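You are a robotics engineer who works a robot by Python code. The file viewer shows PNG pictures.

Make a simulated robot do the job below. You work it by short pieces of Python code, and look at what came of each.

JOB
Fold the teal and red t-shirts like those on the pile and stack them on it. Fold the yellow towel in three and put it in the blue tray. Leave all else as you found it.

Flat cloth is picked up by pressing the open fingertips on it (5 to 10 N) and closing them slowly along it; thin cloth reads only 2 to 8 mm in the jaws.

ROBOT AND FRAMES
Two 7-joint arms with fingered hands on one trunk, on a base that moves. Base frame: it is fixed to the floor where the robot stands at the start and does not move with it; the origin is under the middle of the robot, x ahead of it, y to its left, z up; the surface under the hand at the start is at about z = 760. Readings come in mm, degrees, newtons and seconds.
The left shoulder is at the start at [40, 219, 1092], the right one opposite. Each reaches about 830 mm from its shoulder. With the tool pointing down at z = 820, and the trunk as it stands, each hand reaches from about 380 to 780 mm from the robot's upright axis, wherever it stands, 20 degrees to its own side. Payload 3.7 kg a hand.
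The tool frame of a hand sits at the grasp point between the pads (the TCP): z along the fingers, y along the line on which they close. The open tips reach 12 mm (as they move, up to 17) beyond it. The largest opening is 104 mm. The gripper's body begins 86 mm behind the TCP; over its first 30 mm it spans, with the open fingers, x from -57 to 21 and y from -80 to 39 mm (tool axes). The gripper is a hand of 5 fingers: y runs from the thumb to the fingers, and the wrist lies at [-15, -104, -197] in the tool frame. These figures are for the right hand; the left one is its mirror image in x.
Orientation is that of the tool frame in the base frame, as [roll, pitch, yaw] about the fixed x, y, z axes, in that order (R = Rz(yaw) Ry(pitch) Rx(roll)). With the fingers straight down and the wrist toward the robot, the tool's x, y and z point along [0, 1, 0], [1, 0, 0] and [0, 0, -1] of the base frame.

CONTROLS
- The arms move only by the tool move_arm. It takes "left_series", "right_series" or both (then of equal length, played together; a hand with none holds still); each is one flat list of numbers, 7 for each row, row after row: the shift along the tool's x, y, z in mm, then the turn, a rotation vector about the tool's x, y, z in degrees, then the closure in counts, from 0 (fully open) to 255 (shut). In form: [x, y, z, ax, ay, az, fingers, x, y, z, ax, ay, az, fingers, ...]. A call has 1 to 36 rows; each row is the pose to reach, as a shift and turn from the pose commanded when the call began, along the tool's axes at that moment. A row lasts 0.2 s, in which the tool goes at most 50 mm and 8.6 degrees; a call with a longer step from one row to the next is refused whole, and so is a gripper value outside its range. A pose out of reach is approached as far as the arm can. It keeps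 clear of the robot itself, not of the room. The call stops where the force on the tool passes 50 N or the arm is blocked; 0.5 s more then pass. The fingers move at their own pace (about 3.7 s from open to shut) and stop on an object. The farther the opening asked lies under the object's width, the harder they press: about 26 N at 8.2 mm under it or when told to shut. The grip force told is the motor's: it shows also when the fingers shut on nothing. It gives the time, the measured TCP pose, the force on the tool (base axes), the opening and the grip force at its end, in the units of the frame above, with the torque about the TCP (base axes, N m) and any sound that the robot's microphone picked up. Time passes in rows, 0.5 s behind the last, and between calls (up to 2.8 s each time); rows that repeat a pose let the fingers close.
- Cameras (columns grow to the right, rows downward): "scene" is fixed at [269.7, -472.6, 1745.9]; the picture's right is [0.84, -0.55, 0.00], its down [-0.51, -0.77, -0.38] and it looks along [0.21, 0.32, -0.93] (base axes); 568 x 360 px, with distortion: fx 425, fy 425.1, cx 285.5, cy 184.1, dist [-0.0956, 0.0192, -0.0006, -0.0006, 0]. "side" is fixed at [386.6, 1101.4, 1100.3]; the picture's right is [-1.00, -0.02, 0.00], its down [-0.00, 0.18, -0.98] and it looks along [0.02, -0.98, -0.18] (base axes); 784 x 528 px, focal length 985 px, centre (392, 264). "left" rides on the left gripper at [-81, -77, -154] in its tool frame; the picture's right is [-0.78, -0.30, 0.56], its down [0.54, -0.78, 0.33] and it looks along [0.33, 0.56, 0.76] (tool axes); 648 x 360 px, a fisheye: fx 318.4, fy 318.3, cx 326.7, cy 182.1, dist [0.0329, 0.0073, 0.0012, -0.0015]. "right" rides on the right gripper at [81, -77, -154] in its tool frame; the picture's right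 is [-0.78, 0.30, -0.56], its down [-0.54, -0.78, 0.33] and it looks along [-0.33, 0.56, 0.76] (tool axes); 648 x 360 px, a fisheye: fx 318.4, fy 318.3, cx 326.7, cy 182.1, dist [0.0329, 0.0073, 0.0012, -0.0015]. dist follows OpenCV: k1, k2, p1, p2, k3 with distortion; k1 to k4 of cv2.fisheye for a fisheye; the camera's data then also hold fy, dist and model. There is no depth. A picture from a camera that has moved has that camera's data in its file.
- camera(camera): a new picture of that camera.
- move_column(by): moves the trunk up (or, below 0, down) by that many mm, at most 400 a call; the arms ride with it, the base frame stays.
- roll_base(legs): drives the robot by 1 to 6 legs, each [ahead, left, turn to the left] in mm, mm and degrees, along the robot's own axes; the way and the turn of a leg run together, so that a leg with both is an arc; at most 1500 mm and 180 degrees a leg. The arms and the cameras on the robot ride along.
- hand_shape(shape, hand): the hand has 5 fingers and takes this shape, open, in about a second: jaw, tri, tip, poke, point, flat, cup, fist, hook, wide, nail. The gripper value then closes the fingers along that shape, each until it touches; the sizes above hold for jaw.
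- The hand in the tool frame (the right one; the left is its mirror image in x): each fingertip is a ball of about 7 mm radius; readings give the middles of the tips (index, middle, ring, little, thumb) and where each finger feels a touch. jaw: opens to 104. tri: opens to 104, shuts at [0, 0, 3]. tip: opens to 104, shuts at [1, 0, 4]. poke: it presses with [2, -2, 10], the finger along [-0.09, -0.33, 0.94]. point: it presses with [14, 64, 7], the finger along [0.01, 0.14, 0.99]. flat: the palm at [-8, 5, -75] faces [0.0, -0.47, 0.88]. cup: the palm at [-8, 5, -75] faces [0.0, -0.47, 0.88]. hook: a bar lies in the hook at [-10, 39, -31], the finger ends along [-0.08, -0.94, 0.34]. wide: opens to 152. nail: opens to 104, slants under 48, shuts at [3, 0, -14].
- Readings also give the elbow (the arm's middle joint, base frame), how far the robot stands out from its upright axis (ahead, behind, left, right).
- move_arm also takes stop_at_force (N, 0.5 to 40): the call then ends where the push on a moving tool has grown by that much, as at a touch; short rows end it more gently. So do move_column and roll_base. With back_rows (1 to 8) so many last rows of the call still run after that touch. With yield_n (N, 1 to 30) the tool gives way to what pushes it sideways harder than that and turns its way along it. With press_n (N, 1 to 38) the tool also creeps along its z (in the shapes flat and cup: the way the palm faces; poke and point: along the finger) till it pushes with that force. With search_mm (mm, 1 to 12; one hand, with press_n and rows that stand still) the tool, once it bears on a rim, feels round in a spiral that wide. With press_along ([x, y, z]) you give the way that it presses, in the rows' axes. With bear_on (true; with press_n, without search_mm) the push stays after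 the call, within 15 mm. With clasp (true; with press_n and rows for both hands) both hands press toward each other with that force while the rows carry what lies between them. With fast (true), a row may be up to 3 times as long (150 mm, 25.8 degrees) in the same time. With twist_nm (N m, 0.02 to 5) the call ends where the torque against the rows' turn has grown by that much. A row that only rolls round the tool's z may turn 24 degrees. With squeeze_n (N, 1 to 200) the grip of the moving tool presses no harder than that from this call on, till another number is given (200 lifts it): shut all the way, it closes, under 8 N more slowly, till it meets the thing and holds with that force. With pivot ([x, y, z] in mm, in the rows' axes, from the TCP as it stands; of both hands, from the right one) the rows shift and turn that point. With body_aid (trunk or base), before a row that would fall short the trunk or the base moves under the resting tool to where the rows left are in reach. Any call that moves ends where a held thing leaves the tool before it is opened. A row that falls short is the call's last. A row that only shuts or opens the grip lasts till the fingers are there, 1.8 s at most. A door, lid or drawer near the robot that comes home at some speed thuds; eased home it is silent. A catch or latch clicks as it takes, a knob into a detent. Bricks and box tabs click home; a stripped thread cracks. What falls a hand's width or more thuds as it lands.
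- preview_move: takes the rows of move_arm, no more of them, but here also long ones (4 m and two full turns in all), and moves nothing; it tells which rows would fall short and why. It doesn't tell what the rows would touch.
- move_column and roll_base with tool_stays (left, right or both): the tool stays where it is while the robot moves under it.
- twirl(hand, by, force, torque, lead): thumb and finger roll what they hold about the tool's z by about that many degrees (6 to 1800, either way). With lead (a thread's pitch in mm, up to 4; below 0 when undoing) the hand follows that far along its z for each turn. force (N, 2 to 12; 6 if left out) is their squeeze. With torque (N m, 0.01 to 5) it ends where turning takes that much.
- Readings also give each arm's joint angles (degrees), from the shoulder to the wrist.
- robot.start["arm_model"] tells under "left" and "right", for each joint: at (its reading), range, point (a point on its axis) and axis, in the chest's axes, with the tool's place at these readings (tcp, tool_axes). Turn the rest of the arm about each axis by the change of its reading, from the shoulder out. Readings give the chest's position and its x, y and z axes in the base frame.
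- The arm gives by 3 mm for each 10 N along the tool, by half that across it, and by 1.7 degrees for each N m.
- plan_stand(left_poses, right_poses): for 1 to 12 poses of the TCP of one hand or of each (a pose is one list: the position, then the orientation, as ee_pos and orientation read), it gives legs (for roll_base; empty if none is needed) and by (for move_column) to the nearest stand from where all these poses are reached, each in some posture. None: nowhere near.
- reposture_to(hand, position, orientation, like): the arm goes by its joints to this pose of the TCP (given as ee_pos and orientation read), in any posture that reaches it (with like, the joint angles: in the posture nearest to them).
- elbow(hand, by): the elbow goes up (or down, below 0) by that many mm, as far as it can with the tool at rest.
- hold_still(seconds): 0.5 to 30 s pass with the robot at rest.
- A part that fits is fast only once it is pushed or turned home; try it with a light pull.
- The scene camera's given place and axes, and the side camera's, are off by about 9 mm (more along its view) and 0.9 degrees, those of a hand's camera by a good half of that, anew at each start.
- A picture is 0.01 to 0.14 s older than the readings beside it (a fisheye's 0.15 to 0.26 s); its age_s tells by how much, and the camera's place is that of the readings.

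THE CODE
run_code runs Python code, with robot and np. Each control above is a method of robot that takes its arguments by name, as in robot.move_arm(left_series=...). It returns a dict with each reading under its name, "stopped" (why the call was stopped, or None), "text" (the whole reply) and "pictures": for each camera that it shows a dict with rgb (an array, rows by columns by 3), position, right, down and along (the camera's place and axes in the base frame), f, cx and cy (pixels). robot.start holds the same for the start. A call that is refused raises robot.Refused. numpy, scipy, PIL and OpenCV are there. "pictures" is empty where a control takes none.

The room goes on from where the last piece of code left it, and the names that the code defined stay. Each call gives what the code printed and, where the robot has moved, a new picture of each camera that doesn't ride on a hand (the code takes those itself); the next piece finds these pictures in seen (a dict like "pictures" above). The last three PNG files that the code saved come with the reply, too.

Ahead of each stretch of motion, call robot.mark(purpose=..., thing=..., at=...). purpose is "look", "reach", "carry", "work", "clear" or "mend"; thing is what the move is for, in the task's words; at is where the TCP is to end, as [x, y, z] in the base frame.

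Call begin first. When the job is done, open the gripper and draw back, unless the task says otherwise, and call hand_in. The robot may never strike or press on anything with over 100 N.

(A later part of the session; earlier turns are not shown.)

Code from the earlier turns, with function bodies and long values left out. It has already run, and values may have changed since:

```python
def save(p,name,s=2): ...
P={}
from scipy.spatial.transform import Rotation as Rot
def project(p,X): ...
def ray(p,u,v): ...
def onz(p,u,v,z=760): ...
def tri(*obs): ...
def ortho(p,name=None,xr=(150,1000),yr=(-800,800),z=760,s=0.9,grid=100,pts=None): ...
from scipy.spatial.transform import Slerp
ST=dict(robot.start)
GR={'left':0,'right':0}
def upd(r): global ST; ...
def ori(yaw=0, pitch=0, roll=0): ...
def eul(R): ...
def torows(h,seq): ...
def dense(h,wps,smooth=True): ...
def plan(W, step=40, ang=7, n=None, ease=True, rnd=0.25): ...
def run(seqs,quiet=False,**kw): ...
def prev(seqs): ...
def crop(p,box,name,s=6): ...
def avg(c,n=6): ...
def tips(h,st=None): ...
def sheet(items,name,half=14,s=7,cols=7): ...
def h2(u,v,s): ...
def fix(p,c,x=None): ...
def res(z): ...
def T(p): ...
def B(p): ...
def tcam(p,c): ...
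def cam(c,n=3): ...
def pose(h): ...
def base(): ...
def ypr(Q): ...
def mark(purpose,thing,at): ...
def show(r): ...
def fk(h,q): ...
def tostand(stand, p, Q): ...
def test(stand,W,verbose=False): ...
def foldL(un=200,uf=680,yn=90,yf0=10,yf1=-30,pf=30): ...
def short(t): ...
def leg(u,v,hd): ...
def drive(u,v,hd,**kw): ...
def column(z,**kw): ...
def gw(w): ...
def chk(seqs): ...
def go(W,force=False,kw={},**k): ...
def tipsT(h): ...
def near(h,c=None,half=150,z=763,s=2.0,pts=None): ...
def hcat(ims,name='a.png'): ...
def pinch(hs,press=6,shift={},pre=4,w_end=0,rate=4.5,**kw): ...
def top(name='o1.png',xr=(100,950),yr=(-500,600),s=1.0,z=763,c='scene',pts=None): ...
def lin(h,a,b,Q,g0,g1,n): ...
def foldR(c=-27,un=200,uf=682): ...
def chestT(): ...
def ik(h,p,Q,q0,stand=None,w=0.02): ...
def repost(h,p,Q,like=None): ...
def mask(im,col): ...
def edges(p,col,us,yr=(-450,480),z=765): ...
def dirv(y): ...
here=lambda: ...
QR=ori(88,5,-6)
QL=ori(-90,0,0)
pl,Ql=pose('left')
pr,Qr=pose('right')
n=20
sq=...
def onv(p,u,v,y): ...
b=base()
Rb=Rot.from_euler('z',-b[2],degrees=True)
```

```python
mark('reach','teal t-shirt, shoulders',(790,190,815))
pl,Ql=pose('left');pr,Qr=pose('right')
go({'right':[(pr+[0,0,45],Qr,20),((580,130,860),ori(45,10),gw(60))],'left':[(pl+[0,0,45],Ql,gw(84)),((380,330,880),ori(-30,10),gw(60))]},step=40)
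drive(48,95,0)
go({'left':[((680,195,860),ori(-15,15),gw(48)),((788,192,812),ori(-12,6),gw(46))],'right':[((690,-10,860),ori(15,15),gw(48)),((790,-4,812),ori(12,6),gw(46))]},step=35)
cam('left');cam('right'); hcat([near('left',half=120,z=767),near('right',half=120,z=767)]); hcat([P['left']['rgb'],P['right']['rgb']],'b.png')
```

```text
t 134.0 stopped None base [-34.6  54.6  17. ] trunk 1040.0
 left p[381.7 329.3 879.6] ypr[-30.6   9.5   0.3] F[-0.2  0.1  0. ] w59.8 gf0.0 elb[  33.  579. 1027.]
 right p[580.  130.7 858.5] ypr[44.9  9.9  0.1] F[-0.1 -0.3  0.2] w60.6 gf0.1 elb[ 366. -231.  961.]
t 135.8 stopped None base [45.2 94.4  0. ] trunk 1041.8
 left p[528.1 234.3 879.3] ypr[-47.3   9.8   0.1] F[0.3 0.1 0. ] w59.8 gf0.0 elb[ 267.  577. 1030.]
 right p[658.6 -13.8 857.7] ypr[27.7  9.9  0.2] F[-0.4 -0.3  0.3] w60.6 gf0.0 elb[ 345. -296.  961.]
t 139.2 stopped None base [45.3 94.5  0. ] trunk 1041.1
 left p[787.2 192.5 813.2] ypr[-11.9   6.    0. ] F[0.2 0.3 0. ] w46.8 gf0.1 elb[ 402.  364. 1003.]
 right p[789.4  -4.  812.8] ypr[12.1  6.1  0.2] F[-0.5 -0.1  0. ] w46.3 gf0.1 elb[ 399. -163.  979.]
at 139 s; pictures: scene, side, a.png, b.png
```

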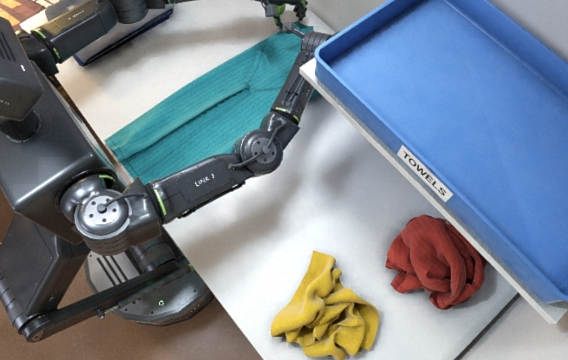

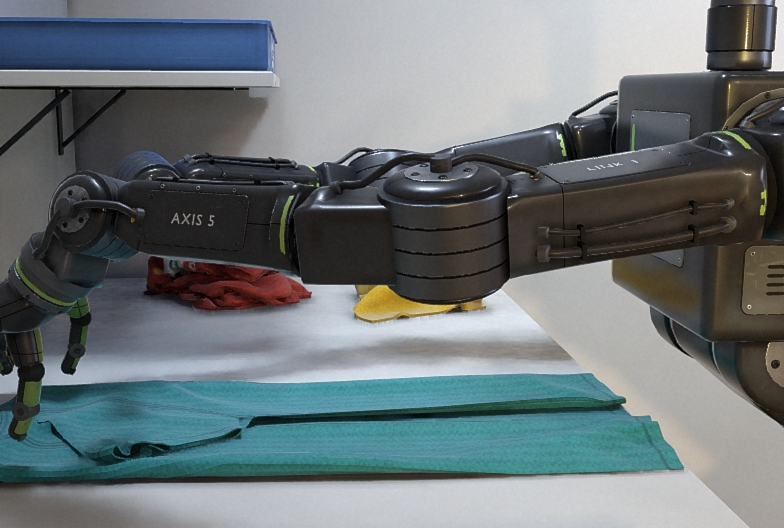

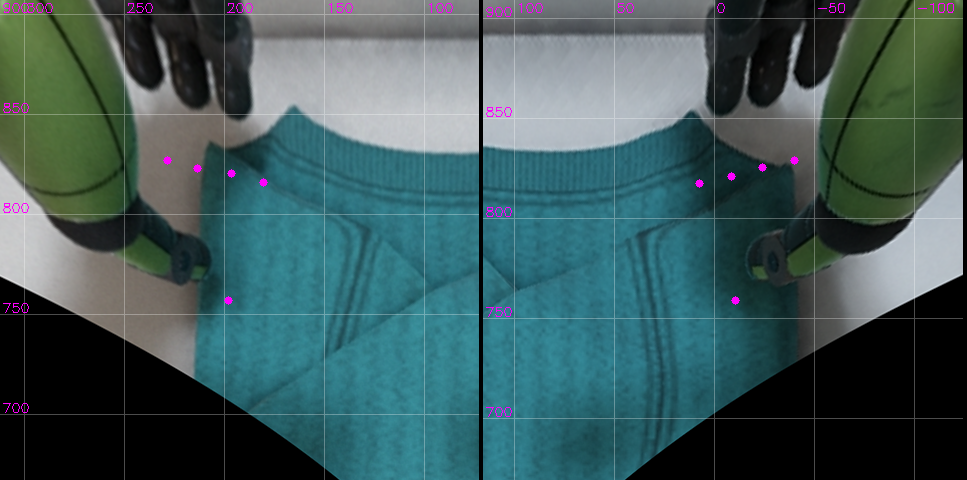

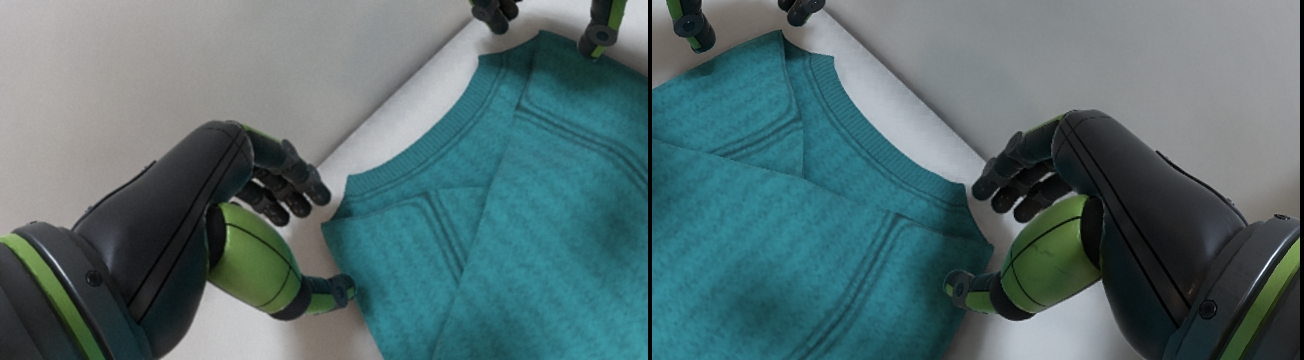

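```python
go({'left':[((792,186,783),ori(-12,2.5),gw(46))],'right':[((790,-12,783),ori(12,2.5),gw(46))]},step=12,n=3)
r=pinch(['left','right'],press=8,pre=7)
cam('left');cam('right'); hcat([P['left']['rgb'],P['right']['rgb']],'b.png')
```

```text
t 140.4 stopped None base [45.3 94.5  0. ] trunk 1041.1
 left p[792.5 186.2 782.3] ypr[-12.    2.5  -0. ] F[ 0.4  0.2 -0.2] w46.5 gf0.1 elb[405. 321. 995.]
 right p[790.1 -12.5 783.5] ypr[11.9  2.5 -0.1] F[-0.4  0.   0.2] w46.3 gf0.0 elb[ 400. -141.  979.]
t 147.9 stopped None base [45.4 94.4  0. ] trunk 1041.2
 left p[793.6 185.7 773.6] ypr[-12.   3.   0.] F[-0.   0.8  8.4] w8.1 gf25.9 elb[405. 311. 991.]
 right p[791.  -12.4 775.5] ypr[12.   3.  -0.2] F[-0.2 -0.6  8.8] w5.7 gf25.9 elb[ 400. -134.  976.]
at 148 s; pictures: scene, side, b.png
```

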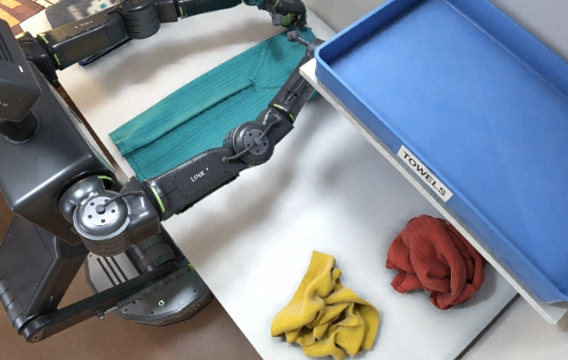

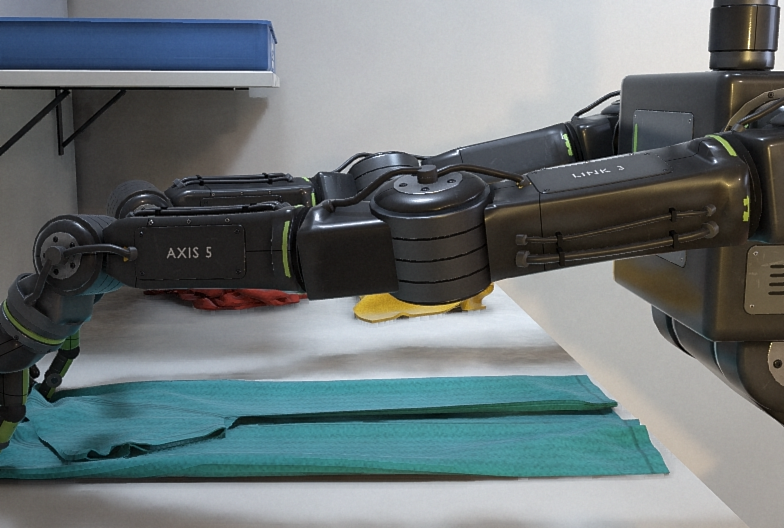

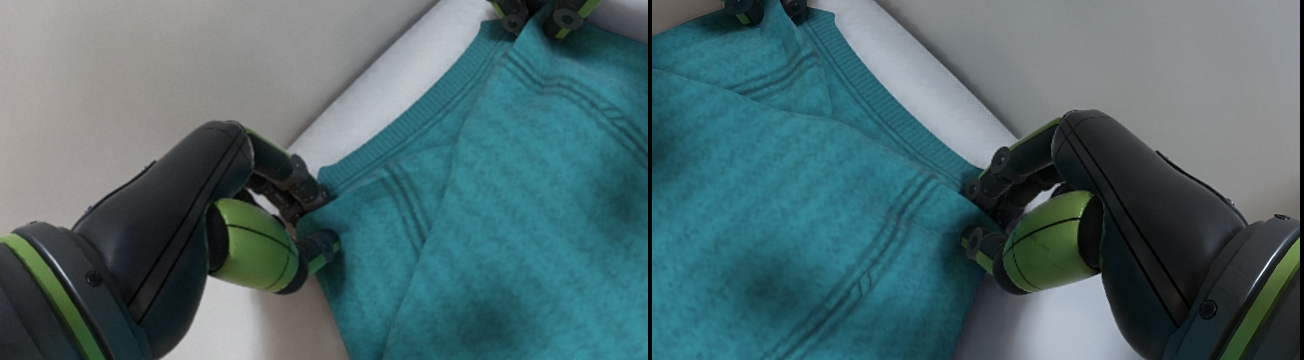

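```python
def oriW(yaw,pitch): return Rot.from_euler('y',-pitch,degrees=True)*ori(yaw)
mark('work','teal t-shirt, fold in half',(215,195,790))
def both(pts,vl,vr,yaw=12): return {'left':[((u,vl+dv,z),oriW(-yaw,p)) for u,dv,z,p in pts],'right':[((u,vr+dv,z),oriW(yaw,p)) for u,dv,z,p in pts]}
go(both([(780,0,825,8),(730,1,895,20),(640,3,960,35)],186,-12),step=28)
cam('left');cam('right'); hcat([P['left']['rgb'],P['right']['rgb']],'b.png')
```

```text
t 151.2 stopped None base [45.3 94.5  0. ] trunk 1042.4
 left p[639.6 188.9 954.9] ypr[-14.7  33.7   8.3] F[ 0.3 -1.  -0.9] w3.4 gf26.1 elb[ 347.  500. 1021.]
 right p[641.5  -8.1 954.3] ypr[14.4 33.6 -8.1] F[-1.4  0.2  0.9] w1.0 gf25.6 elb[ 343. -298.  956.]
at 152 s; pictures: scene, side, b.png
```

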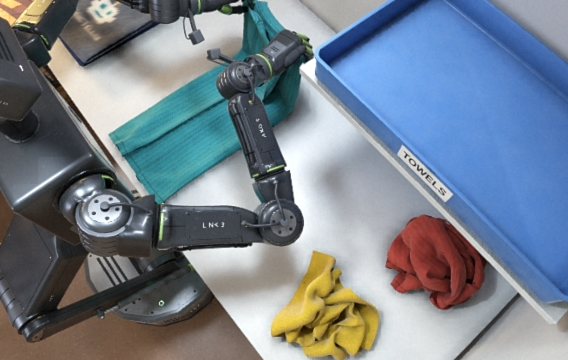

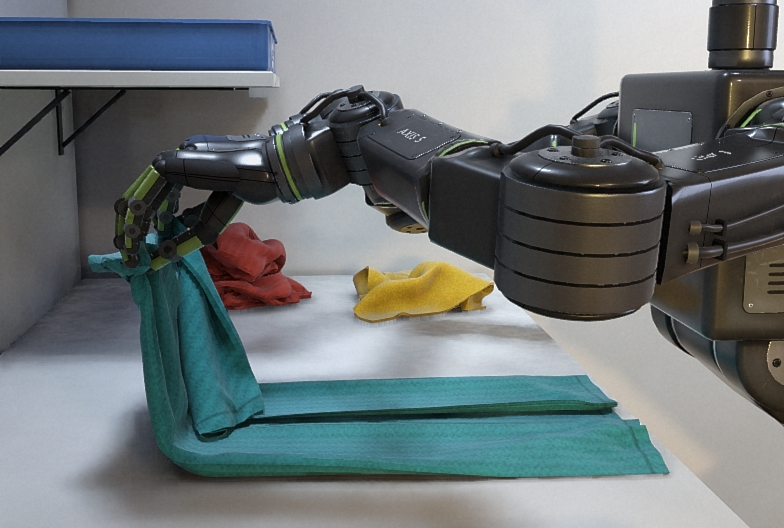

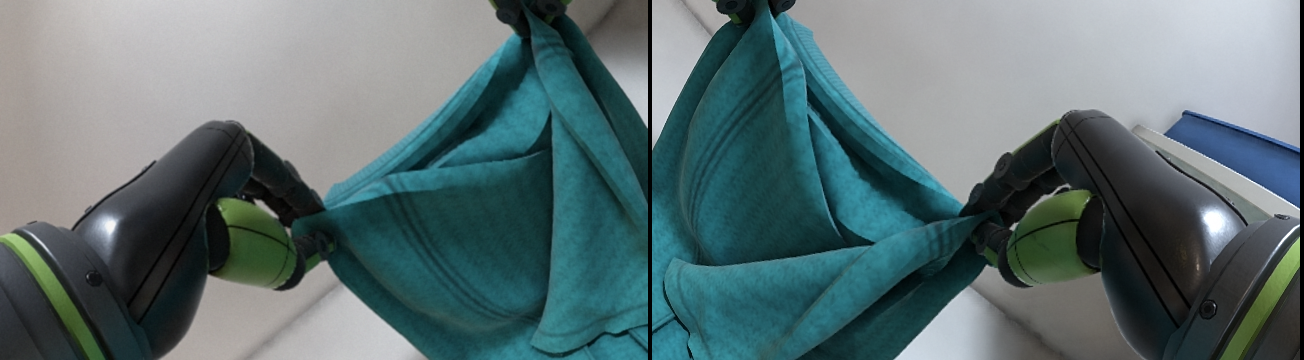

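```python
for ub in (-215,-260,-300):
    for pe in (55,70):
        print(ub,pe,short(test((ub,95,0,1042),both([(640-45+ub,5,950,35),(290,10,880,pe-12),(240,14,815,pe-4),(225,15,790,pe)],186,-12))))
edges(cam('scene'),'teal',[190,260,340,420]); print(onz(P['scene'],109,133,765),onz(P['scene'],163,203,765))
```

```text
-215 55 ok
-215 70 ok
-260 55 ok
-260 70 ok
-300 55 ok
-300 70 ok
190 (np.int64(236), np.int64(-23), np.int64(259)); 260 (np.int64(235), np.int64(-21), np.int64(256)); 340 (np.int64(234), np.int64(-24), np.int64(258)); 420 (np.int64(235), np.int64(-27), np.int64(262)); 
[183.  239.8 765. ] [188.7 -26.5 765. ]
at 152 s; pictures: scene, side
```

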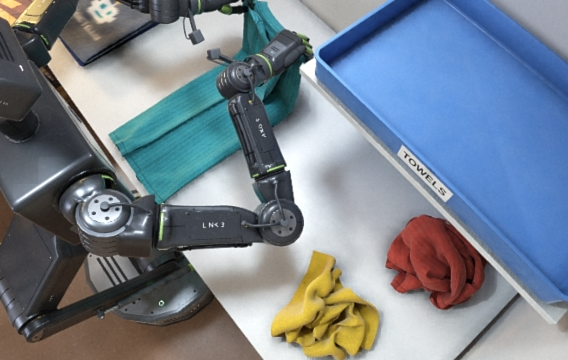

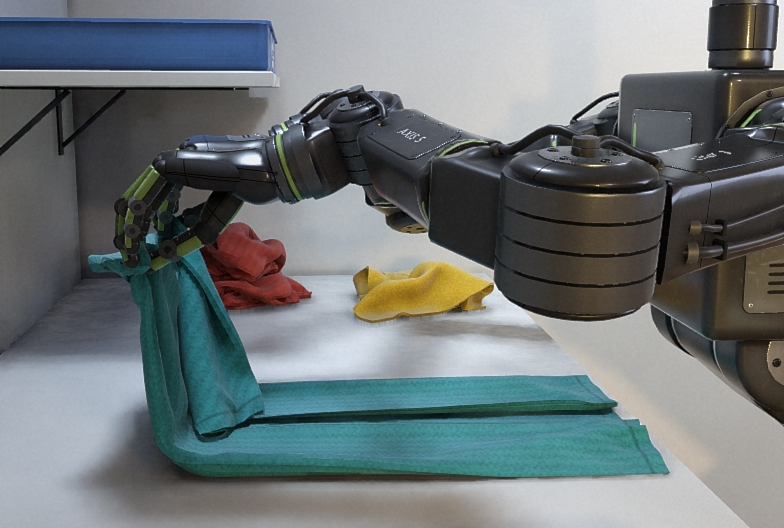

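```python
drive(-205,104,0)
cam('left');cam('right'); hcat([P['left']['rgb'],P['right']['rgb']],'b.png')
```

```text
t 153.5 stopped None base [-198.9  106.5   -0.5] trunk 1042.2
 left p[392.5 199.4 953. ] ypr[-14.7  33.5   8.2] F[ 0.2 -0.5 -0.5] w3.4 gf26.1 elb[  97.  510. 1021.]
 right p[394.5   1.8 952.7] ypr[14.4 33.4 -8.4] F[-1.4  0.2  0.5] w1.0 gf26.0 elb[  93. -287.  957.]
at 156 s; pictures: scene, side, b.png
```

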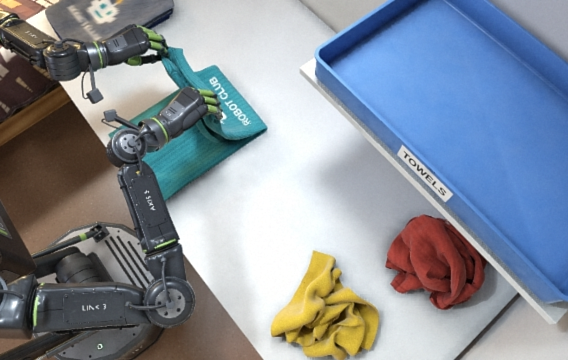

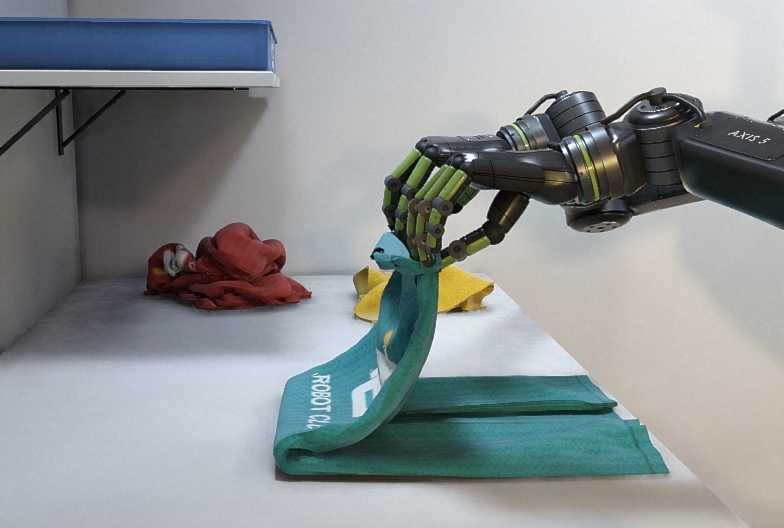

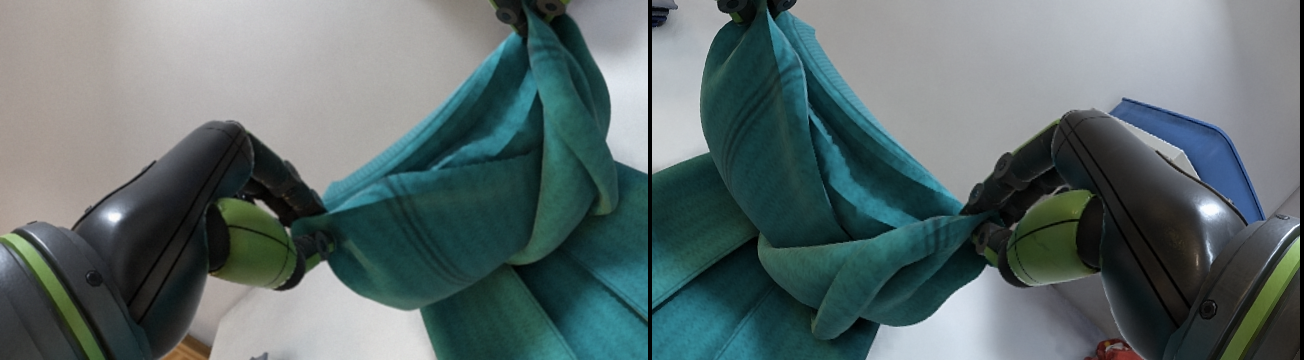

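```python
go(both([(330,18,915,40),(275,20,860,47),(243,20,805,52)],186,-12),step=25)
top(s=1.2,xr=(100,650),yr=(-150,400),z=775); cam('side'); crop(P['side'],(250,260,784,528),'b.png',2.2)
```

```text
t 159.8 stopped None base [-201.2  103.2   -0.2] trunk 1041.4
 left p[242.6 206.4 806.2] ypr[-19.4  50.6  15.2] F[ 0.2 -1.2 -0.6] w3.4 gf26.3 elb[ 32. 532. 899.]
 right p[241.6   8.1 806.7] ypr[ 19.4  50.2 -15. ] F[-1.7  0.2  2. ] w1.0 gf26.2 elb[ -16. -320.  847.]
at 163 s; pictures: scene, side, o1.png, b.png
```

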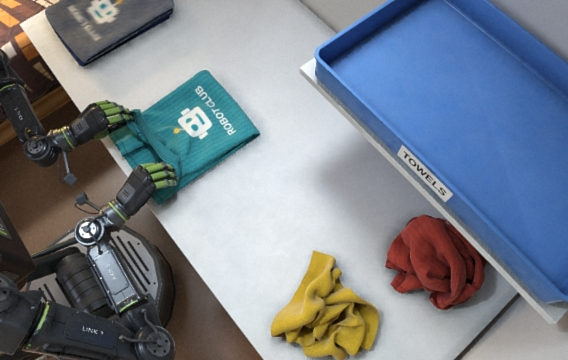

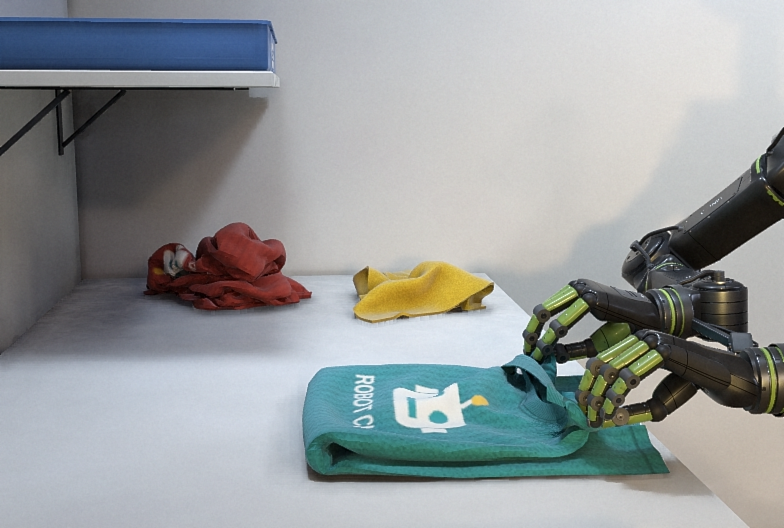

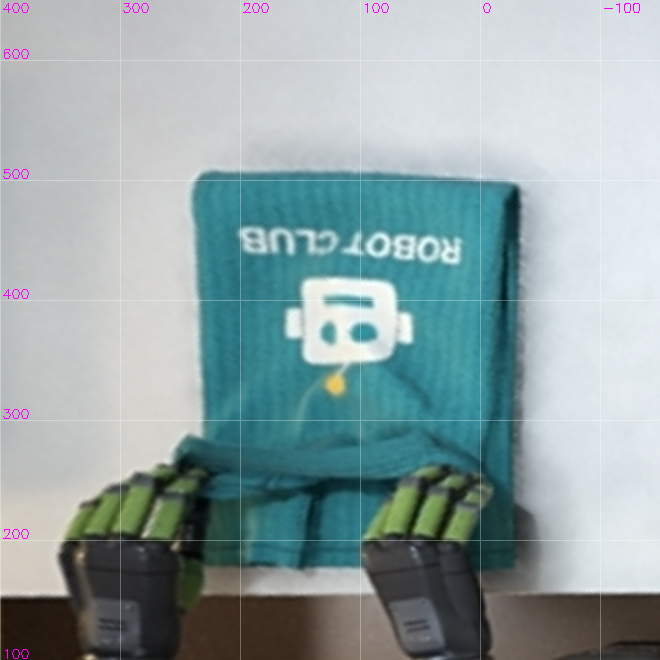

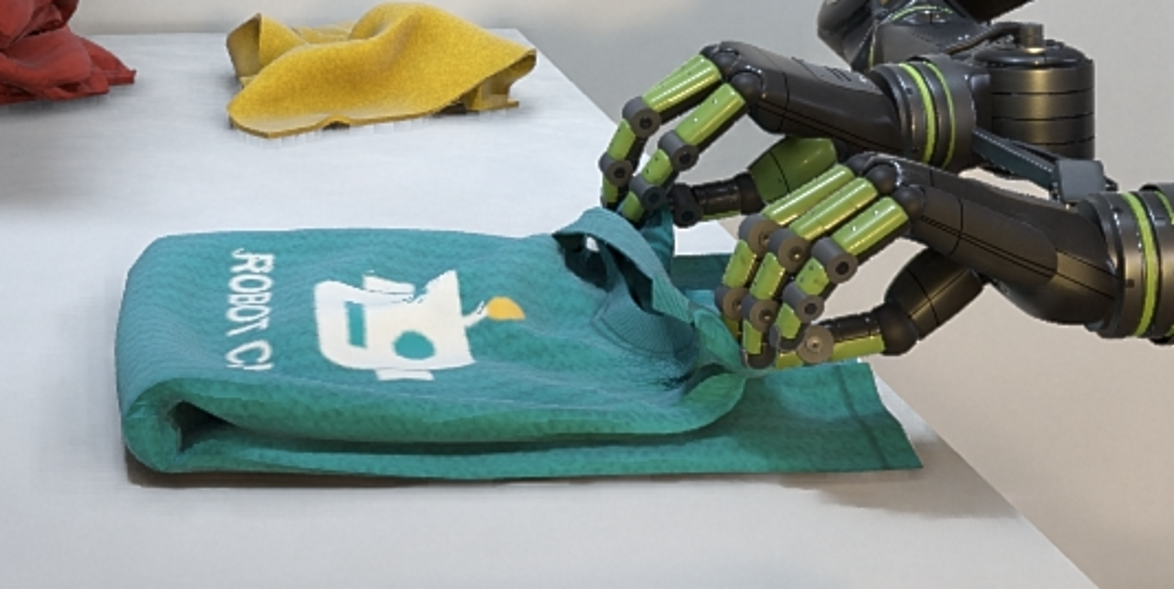

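```python
mark('clear','teal t-shirt',(200,206,860))
pl,Ql=pose('left');pr,Qr=pose('right')
sq={'left':lin('left',pl,pl+[-10,0,-6],oriW(-12,54),255,255,2)+lin('left',pl+[-10,0,-6],pl+[-24,0,-2],oriW(-12,54),235,gw(28),6),
    'right':lin('right',pr,pr+[-10,0,-6],oriW(12,54),255,255,2)+lin('right',pr+[-10,0,-6],pr+[-24,0,-2],oriW(12,54),235,gw(28),6)}
if chk(sq): run(sq,quiet=True)
go(both([(180,20,820,48),(175,20,870,30),(230,20,890,10)],186,-12),step=28)
top(s=1.2,xr=(100,650),yr=(-150,400),z=775); cam('side'); crop(P['side'],(250,260,784,528),'b.png',2.2)
```

```text
9 rows: left hand would fall short: row 3, 4, 5, 6, 7, 8, 9 (row 3: joint 4 at its end (1 is at the shoulder); short by 16.0 mm and 5.0 degrees; another posture of the arm reaches the last pose; with body_aid the robot looks for a place from which the rows are in reach) | right hand would fall short: row 3, 4, 5, 6, 7, 8, 9 (row 3: joint 4 at its end (1 is at the shoulder); short by 13.0 mm and 4.0 degrees; another posture of the arm reaches the last pose; with body_aid the robot looks for a place from which the rows are in reach)
Traceback (most recent call last):
  File "code48", line 7, in <module>
    go(both([(180,20,820,48),(175,20,870,30),(230,20,890,10)],186,-12),step=28)
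    ~~^^^^^^^^^^^^^^^^^^^^^^^^^^^^^^^^^^^^^^^^^^^^^^^^^^^^^^^^^^^^^^^^^^^^^^^^^
  File "code12", line 25, in go
    raise RuntimeError('not in reach')
RuntimeError: not in reach
at 166 s; pictures: scene, side
```

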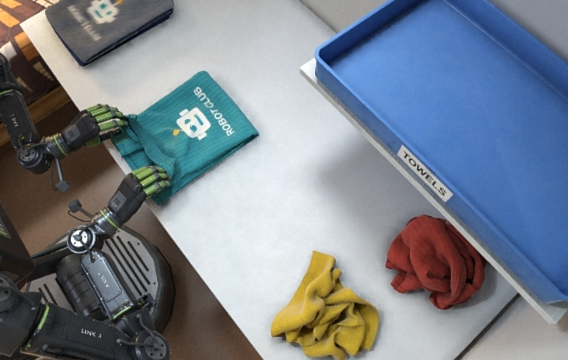

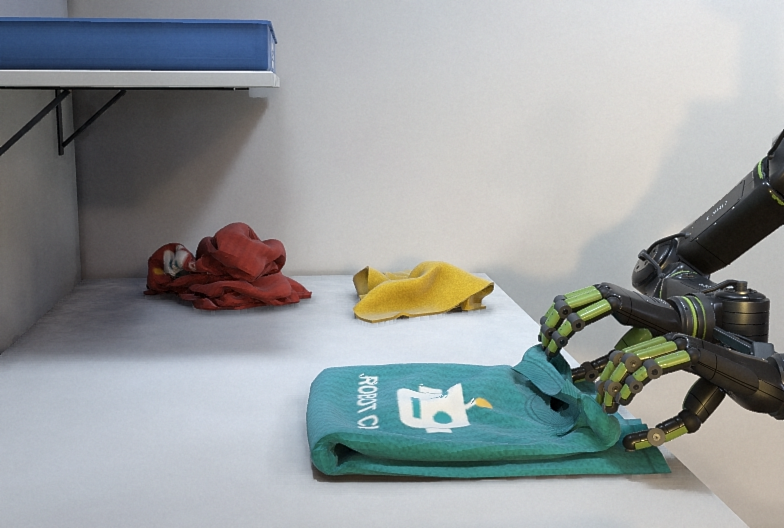

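```python
drive(-250,104,0)
pl,_=pose('left')
go(both([(pl[0]+5,20,860,40),(235,20,890,12)],186,-12),step=28)
top(s=1.2,xr=(100,650),yr=(-150,400),z=775); cam('side'); crop(P['side'],(250,260,784,528),'b.png',2.2)
cam('left');cam('right'); hcat([P['left']['rgb'],P['right']['rgb']],'a.png')
```

```text
t 167.6 stopped None base [-246.5  103.6    0.1] trunk 1041.5
 left p[169.8 207.8 804.6] ypr[-19.8  52.4  15.9] F[-0.1 -0.1 -0.2] w27.0 gf0.0 elb[-23. 532. 889.]
 right p[169.1  10.1 804.5] ypr[ 19.9  52.7 -15.8] F[-2.2 -0.5  1.9] w29.1 gf0.0 elb[ -78. -319.  836.]
8 rows: left hand would fall short: row 3 (row 3: joint 4 at its end (1 is at the shoulder); short by 9.0 mm and 3.0 degrees; another posture of the arm reaches the last pose; with body_aid the robot looks for a place from which the rows are in reach)
Traceback (most recent call last):
  File "code49", line 4, in <module>
    go(both([(pl[0]+5,20,860,40),(235,20,890,12)],186,-12),step=28)
    ~~^^^^^^^^^^^^^^^^^^^^^^^^^^^^^^^^^^^^^^^^^^^^^^^^^^^^^^^^^^^^^
  File "code12", line 25, in go
    raise RuntimeError('not in reach')
RuntimeError: not in reach
at 168 s; pictures: scene, side
```

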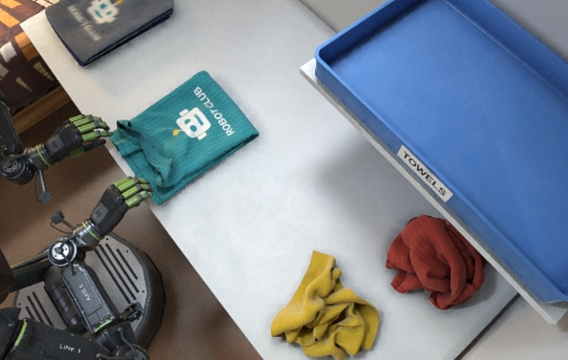

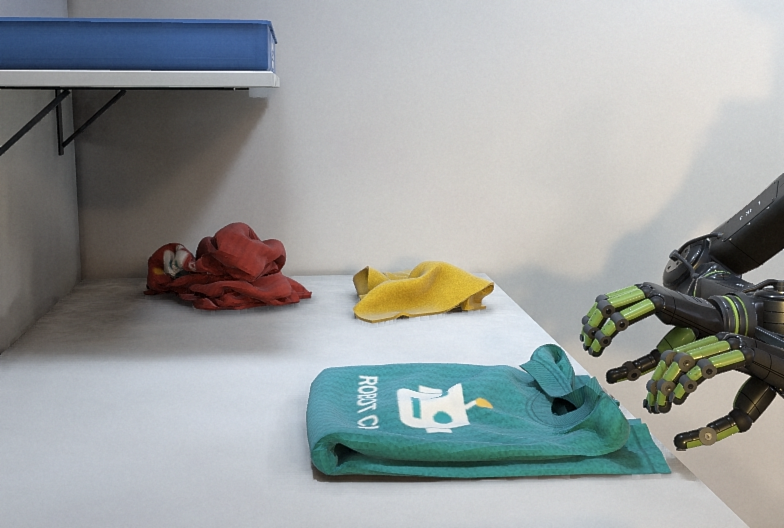

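```python
top(s=1.6,xr=(120,560),yr=(-100,320),z=790); cam('side'); crop(P['side'],(450,300,700,500),'b.png',4)
cam('left');cam('right'); hcat([P['left']['rgb'],P['right']['rgb']],'a.png')
```

```text
at 168 s; pictures: o1.png, b.png, a.png
```

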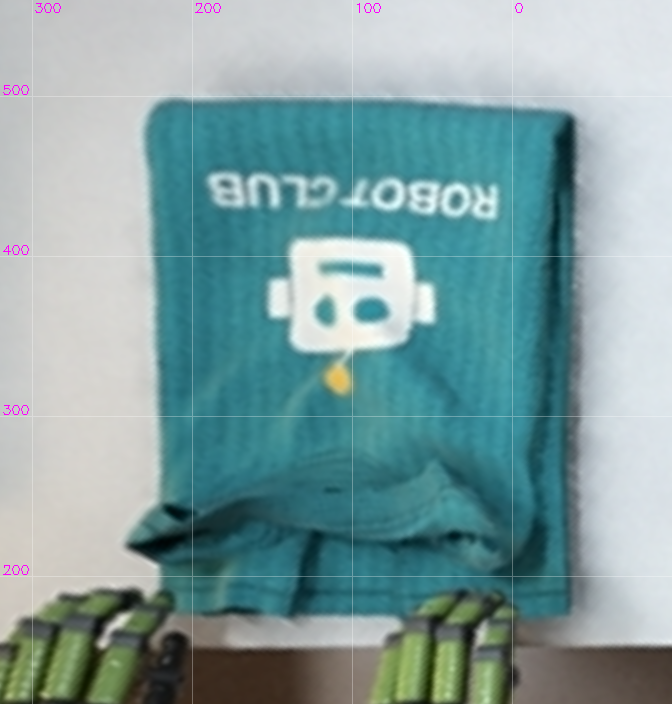

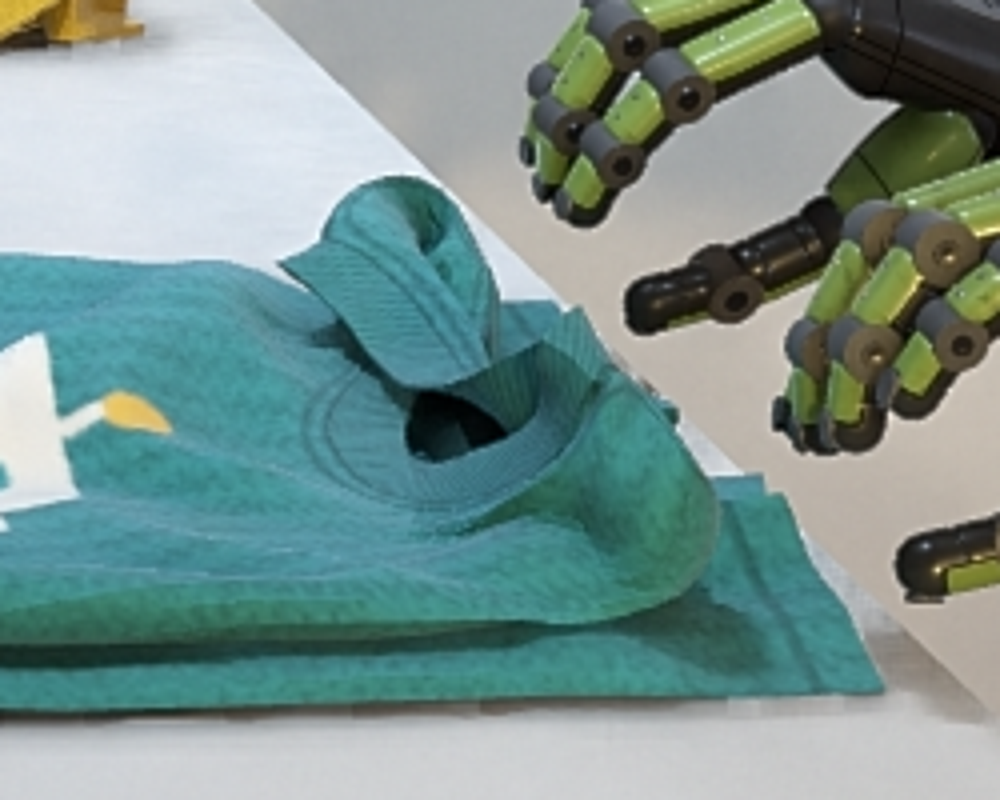

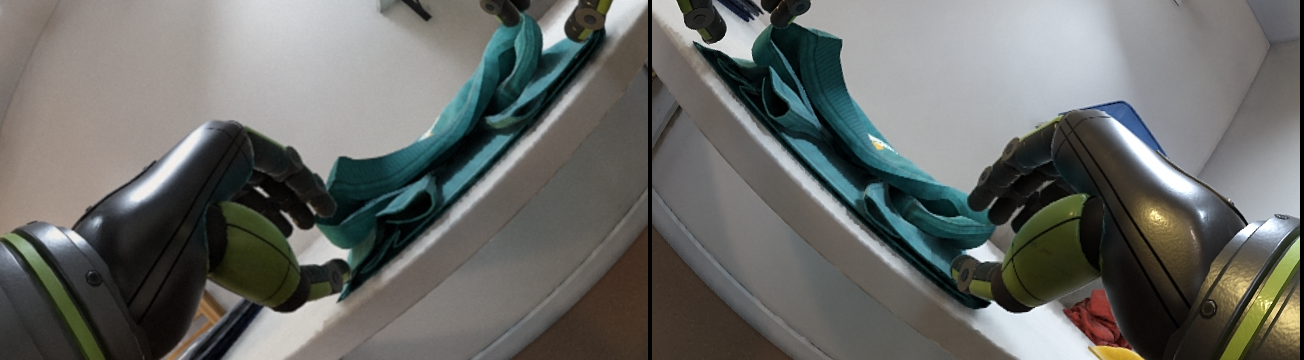

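```python
mark('work','teal t-shirt, spread the collar flat',(255,192,785))
QL=ori(-20,-1);QR=ori(20,-1)
go({'left':[((190,215,860),ori(-20,42,10),220),((265,200,885),ori(-20,18),238),((305,180,840),ori(-20,2),240),((300,177,797),QL,240)],
    'right':[((190,0,860),ori(20,42,-10),220),((265,10,885),ori(20,18),238),((305,22,840),ori(20,2),240),((300,25,797),QR,240)]},step=30)
pl,Ql=pose('left');pr,Qr=pose('right')
r=run({'right':[(pr,Qr,240)]*9,'left':[(pl,Ql,240)]*9},press_n=4)
cam('left');cam('right'); hcat([P['left']['rgb'],P['right']['rgb']],'a.png')
```

```text
t 171.2 stopped None base [-246.5  103.6    0.1] trunk 1041.9
 left p[300.3 176.9 796.3] ypr[-20.2  -1.3   0. ] F[-0.2  0.2  0.1] w4.4 gf0.0 elb[  67.  482. 1009.]
 right p[299.5  24.8 795.9] ypr[19.9 -1.1 -0.1] F[ 0.4  0.2 -0.1] w7.5 gf0.1 elb[  53. -267.  944.]
t 173.8 stopped None base [-246.5  103.6    0.1] trunk 1041.9
 left p[299.3 176.8 783.4] ypr[-20.2  -1.2   0. ] F[0.7 0.5 2.1] w5.5 gf0.0 elb[  65.  481. 1002.]
 right p[299.8  24.7 785.8] ypr[19.9 -1.1  0. ] F[-0.1  0.3  2.5] w5.2 gf0.1 elb[  51. -267.  939.]
at 174 s; pictures: scene, side, a.png
```

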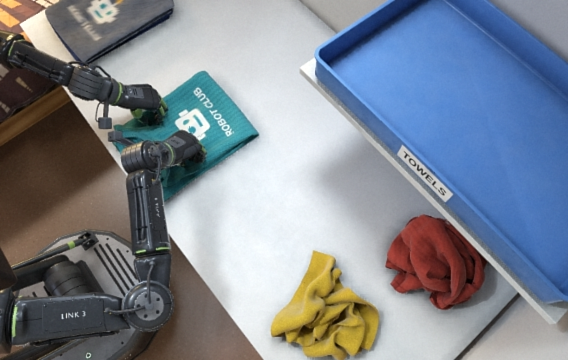

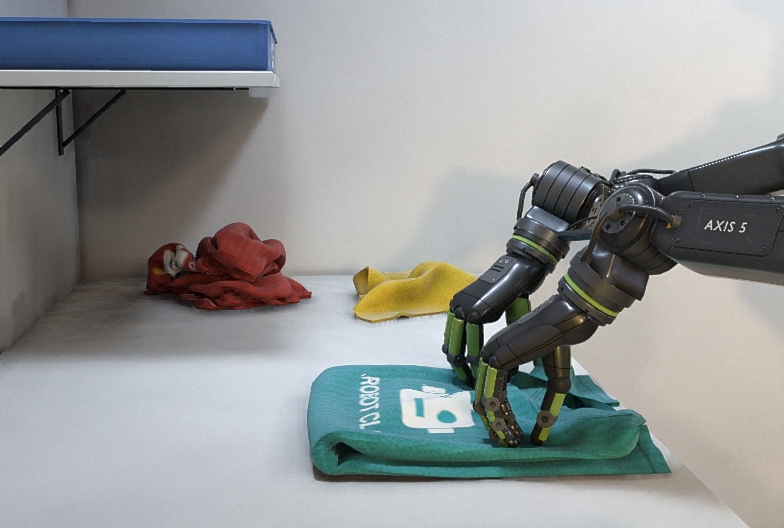

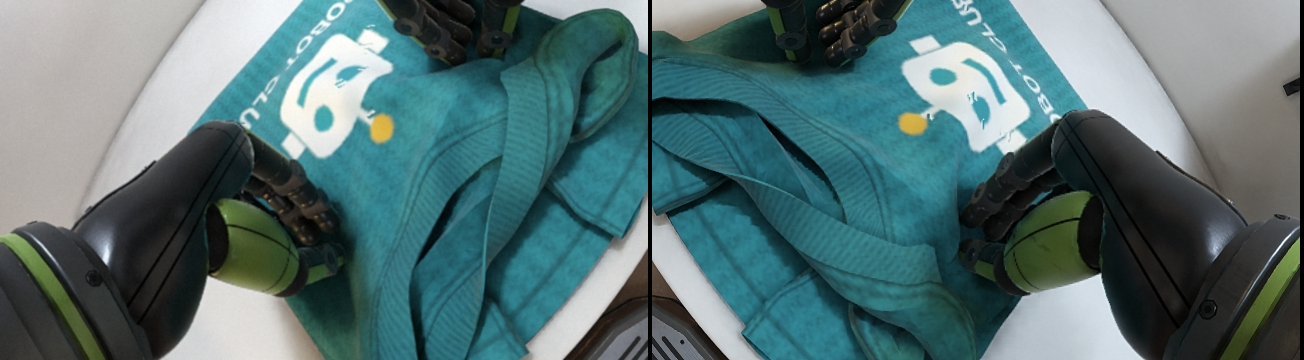

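```python
def spread(spec,n=20,press=4,pre=3):
    # spec: hand -> (Q_end, which side holds 'f' or 't', end opening)
    sq={}
    for h,(Q1,side,w) in spec.items():
        p,Q=pose(h); w0=max(ST[h+'_gripper_width'],0); sg=1 if side=='f' else -1
        def ax(Q): a=Q.apply([0,1,0]); a[2]=0; return a/np.linalg.norm(a)
        A=p+sg*ax(Q)*(w0/2+7); sl=Slerp([0,1],Rot.concatenate([Q,Q1])); s=[(p,Q,GR[h])]*pre
        for i in range(n):
            t=(i+1)/n; wi=w0+(w-w0)*t; s.append((A-sg*ax(sl(t))*(wi/2+7),sl(t),GR[h]+(gw(w)-GR[h])*t))
        sq[h]=s+[s[-1]]*2
    return run(sq,press_n=press)
spread({'left':(ori(-14,-1),'f',104),'right':(ori(14,-1),'f',104)},press=5)
cam('left');cam('right'); hcat([P['left']['rgb'],P['right']['rgb']],'a.png'); cam('side'); crop(P['side'],(450,300,700,500),'b.png',3)
```

```text
t 179.5 stopped None base [-246.5  103.6    0.1] trunk 1041.8
 left p[252.2 187.6 780.9] ypr[-13.7  -0.    0. ] F[ 0.9 -0.5  4.6] w96.2 gf0.0 elb[ 51. 502. 994.]
 right p[252.2  13.7 781. ] ypr[14.3 -0.3 -0.3] F[0.9 1.  4.9] w101.1 gf0.0 elb[  33. -288.  928.]
at 184 s; pictures: scene, side, a.png, b.png
```

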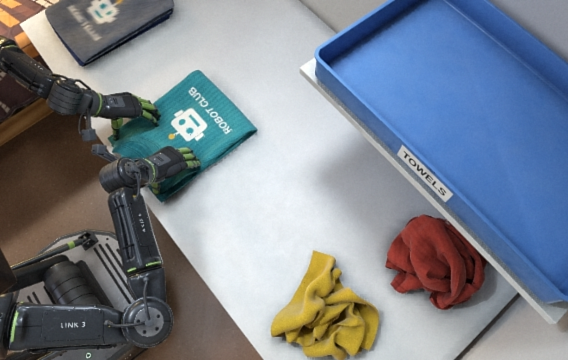

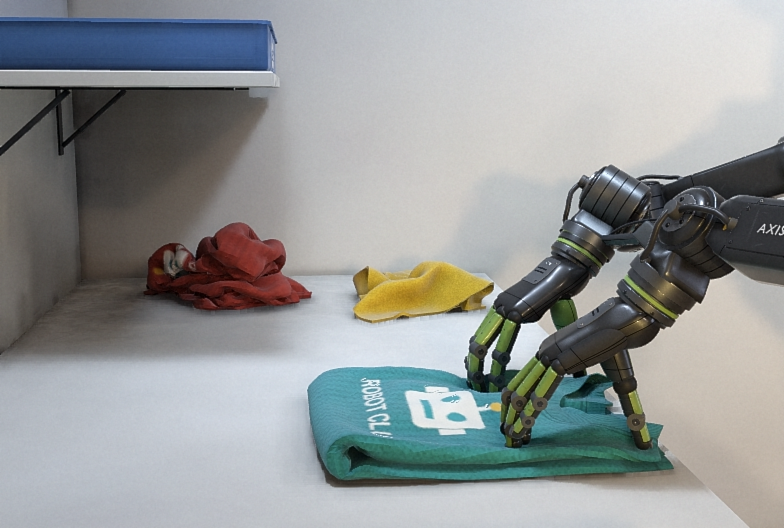

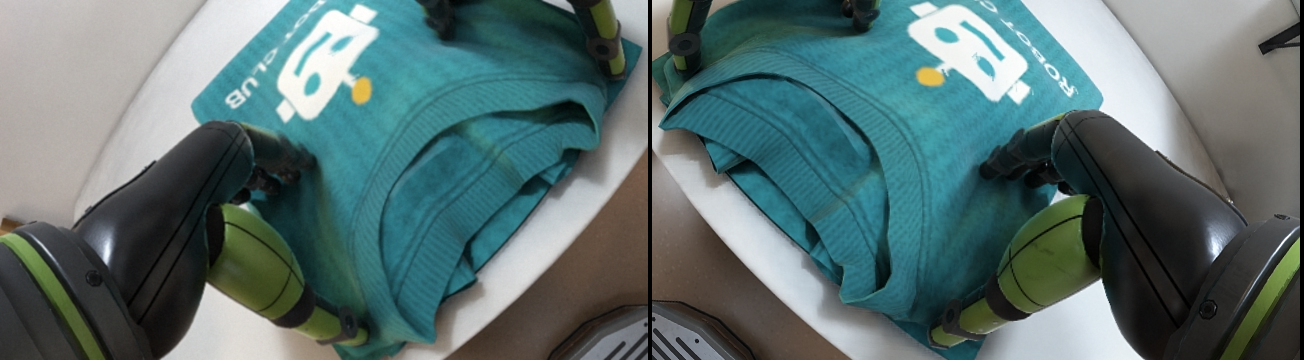

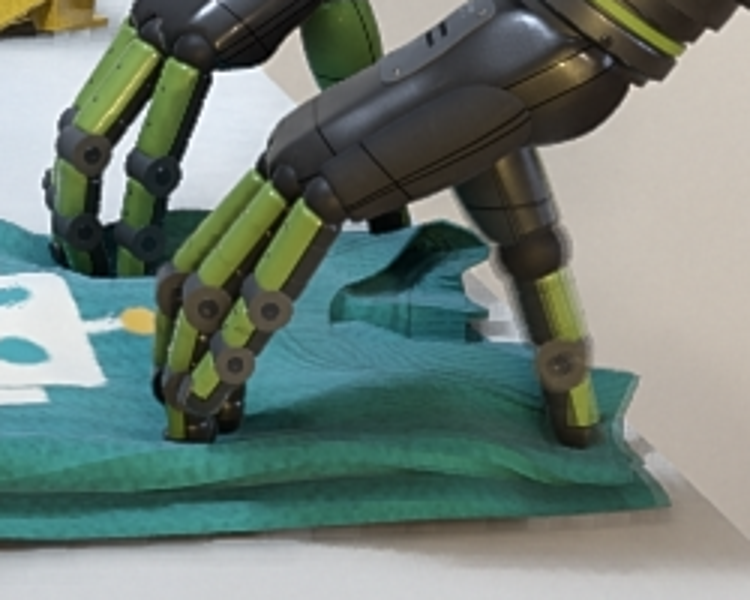

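```python
def turnpath(y0,c0,c1,c2,sg=1,n=12,z=765):
    out=[]
    for i in range(n+1):
        t=i/n; c=np.array(c0)+(np.array(c1)-c0)*min(1,t/0.2) if t<0.8 else np.array(c1)+(np.array(c2)-c1)*(t-0.8)/0.2
        out.append(((c[0],c[1],z),ori(y0+sg*180*t),0))
    return out
for y0 in (-40,-50,-60,-70):
    print('right',y0,short(test(here(),{'right':[((335,60,860),ori(y0/2))]+turnpath(y0,(335,100),(380,110),(375,120))})))
for y0 in (40,50,60,70):
    print('left',y0,short(test(here(),{'left':[((335,150,860),ori(y0/2))]+turnpath(y0,(335,100),(380,150),(375,200),sg=-1)})))
```

```text
right -40 R:11,12,13,14:the arm is s
right -50 R:12,13,14:the arm is s
right -60 R:12,13,14:the arm is s
right -70 R:13,14:the arm is s
left 40 L:11,12,13,14:the arm is s
left 50 L:12,13,14:the arm is s
left 60 L:13,14:the arm is s
left 70 L:13,14:the arm is s
at 184 s; pictures: scene, side
```

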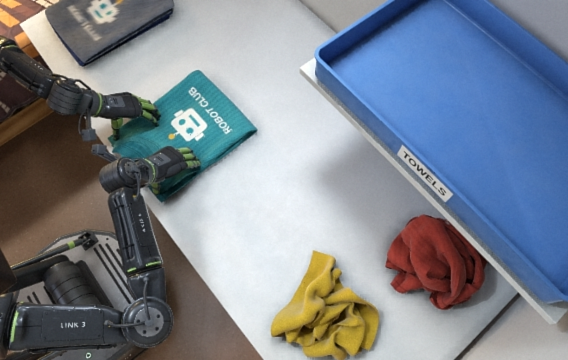

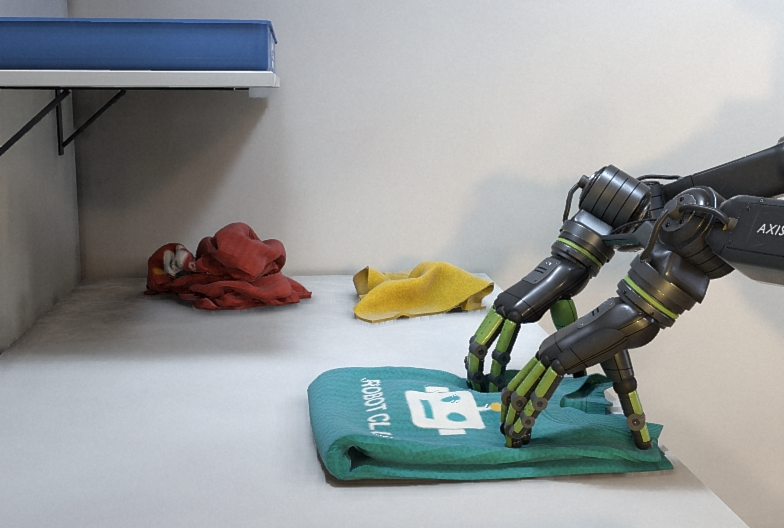

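```python
for y0 in (60,70,80,90):
    for c2 in [(375,200),(330,230),(300,250)]:
        print('left',y0,c2,short(test(here(),{'left':[((335,150,860),ori(y0/2))]+turnpath(y0,(335,100),(372,170),c2,sg=-1)})))
```

```text
left 60 (375, 200) L:13,14:the arm is s
left 60 (330, 230) ok
left 60 (300, 250) ok
left 70 (375, 200) L:14:the arm is s
left 70 (330, 230) ok
left 70 (300, 250) ok
left 80 (375, 200) L:14:the arm is s
left 80 (330, 230) ok
left 80 (300, 250) ok
left 90 (375, 200) L:2:joint 2 at i
left 90 (330, 230) L:2:joint 2 at i
left 90 (300, 250) L:2:joint 2 at i
at 184 s; pictures: scene, side
```

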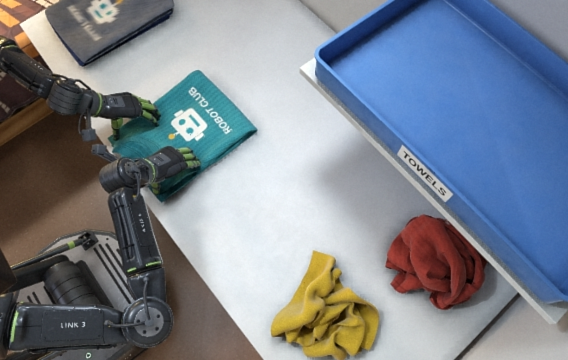

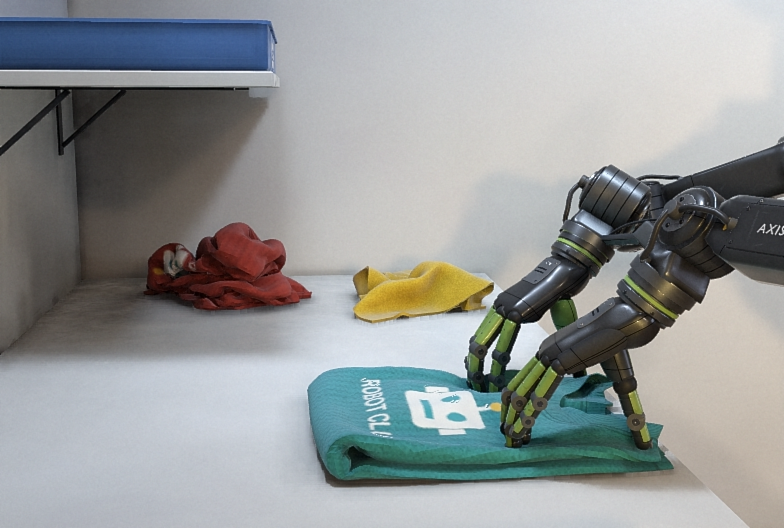

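```python
mark('reach','teal t-shirt, to turn it collar away',(335,100,770))
pl,Ql=pose('left');pr,Qr=pose('right')
go({'left':[(pl+[0,0,50],Ql,0),((290,180,860),ori(10),0),((333,100,835),ori(60),0)],'right':[(pr+[0,0,50],Qr,0),((240,-110,880),ori(14,10),20),((210,-200,890),ori(10,20,5),40)]},step=35)
def shape(s,h):
    r=upd(robot.hand_shape(shape=s,hand=h)); GR[h]=0; show(r); return r
shape('wide','left'); print(tipsT('left'))
top(s=1.2,xr=(100,650),yr=(-150,400),z=780)
```

```text
t 187.8 stopped None base [-246.5  103.6    0.1] trunk 1040.4
 left p[333.1  99.6 830.2] ypr[60.  -0.2  0.8] F[-0.1  0.3 -0.5] w102.7 gf0.1 elb[ 104.  261. 1032.]
 right p[ 209.2 -200.5  887.8] ypr[ 9.8 19.2  5.1] F[-1.1 -0.1  0.3] w90.2 gf0.0 elb[-184. -431. 1037.]
t 188.7 stopped None base [-246.5  103.6    0.1] trunk 1040.4
 left p[332.5  99.9 831.2] ypr[60.  -0.2  0.8] F[-0.2  0.1 -0.3] w149.0 gf0.1 elb[ 104.  262. 1032.]
 right p[ 209.3 -200.2  887.9] ypr[ 9.8 19.2  5.2] F[-1.  -0.2  0.3] w90.2 gf0.0 elb[-184. -431. 1037.]
[[378.5 167.2 843.7]
 [363.8 176.5 844.3]
 [348.6 185.1 846.2]
 [331.1 186.6 865.4]
 [291.3  28.1 845.1]]
at 189 s; pictures: scene, side, o1.png
```

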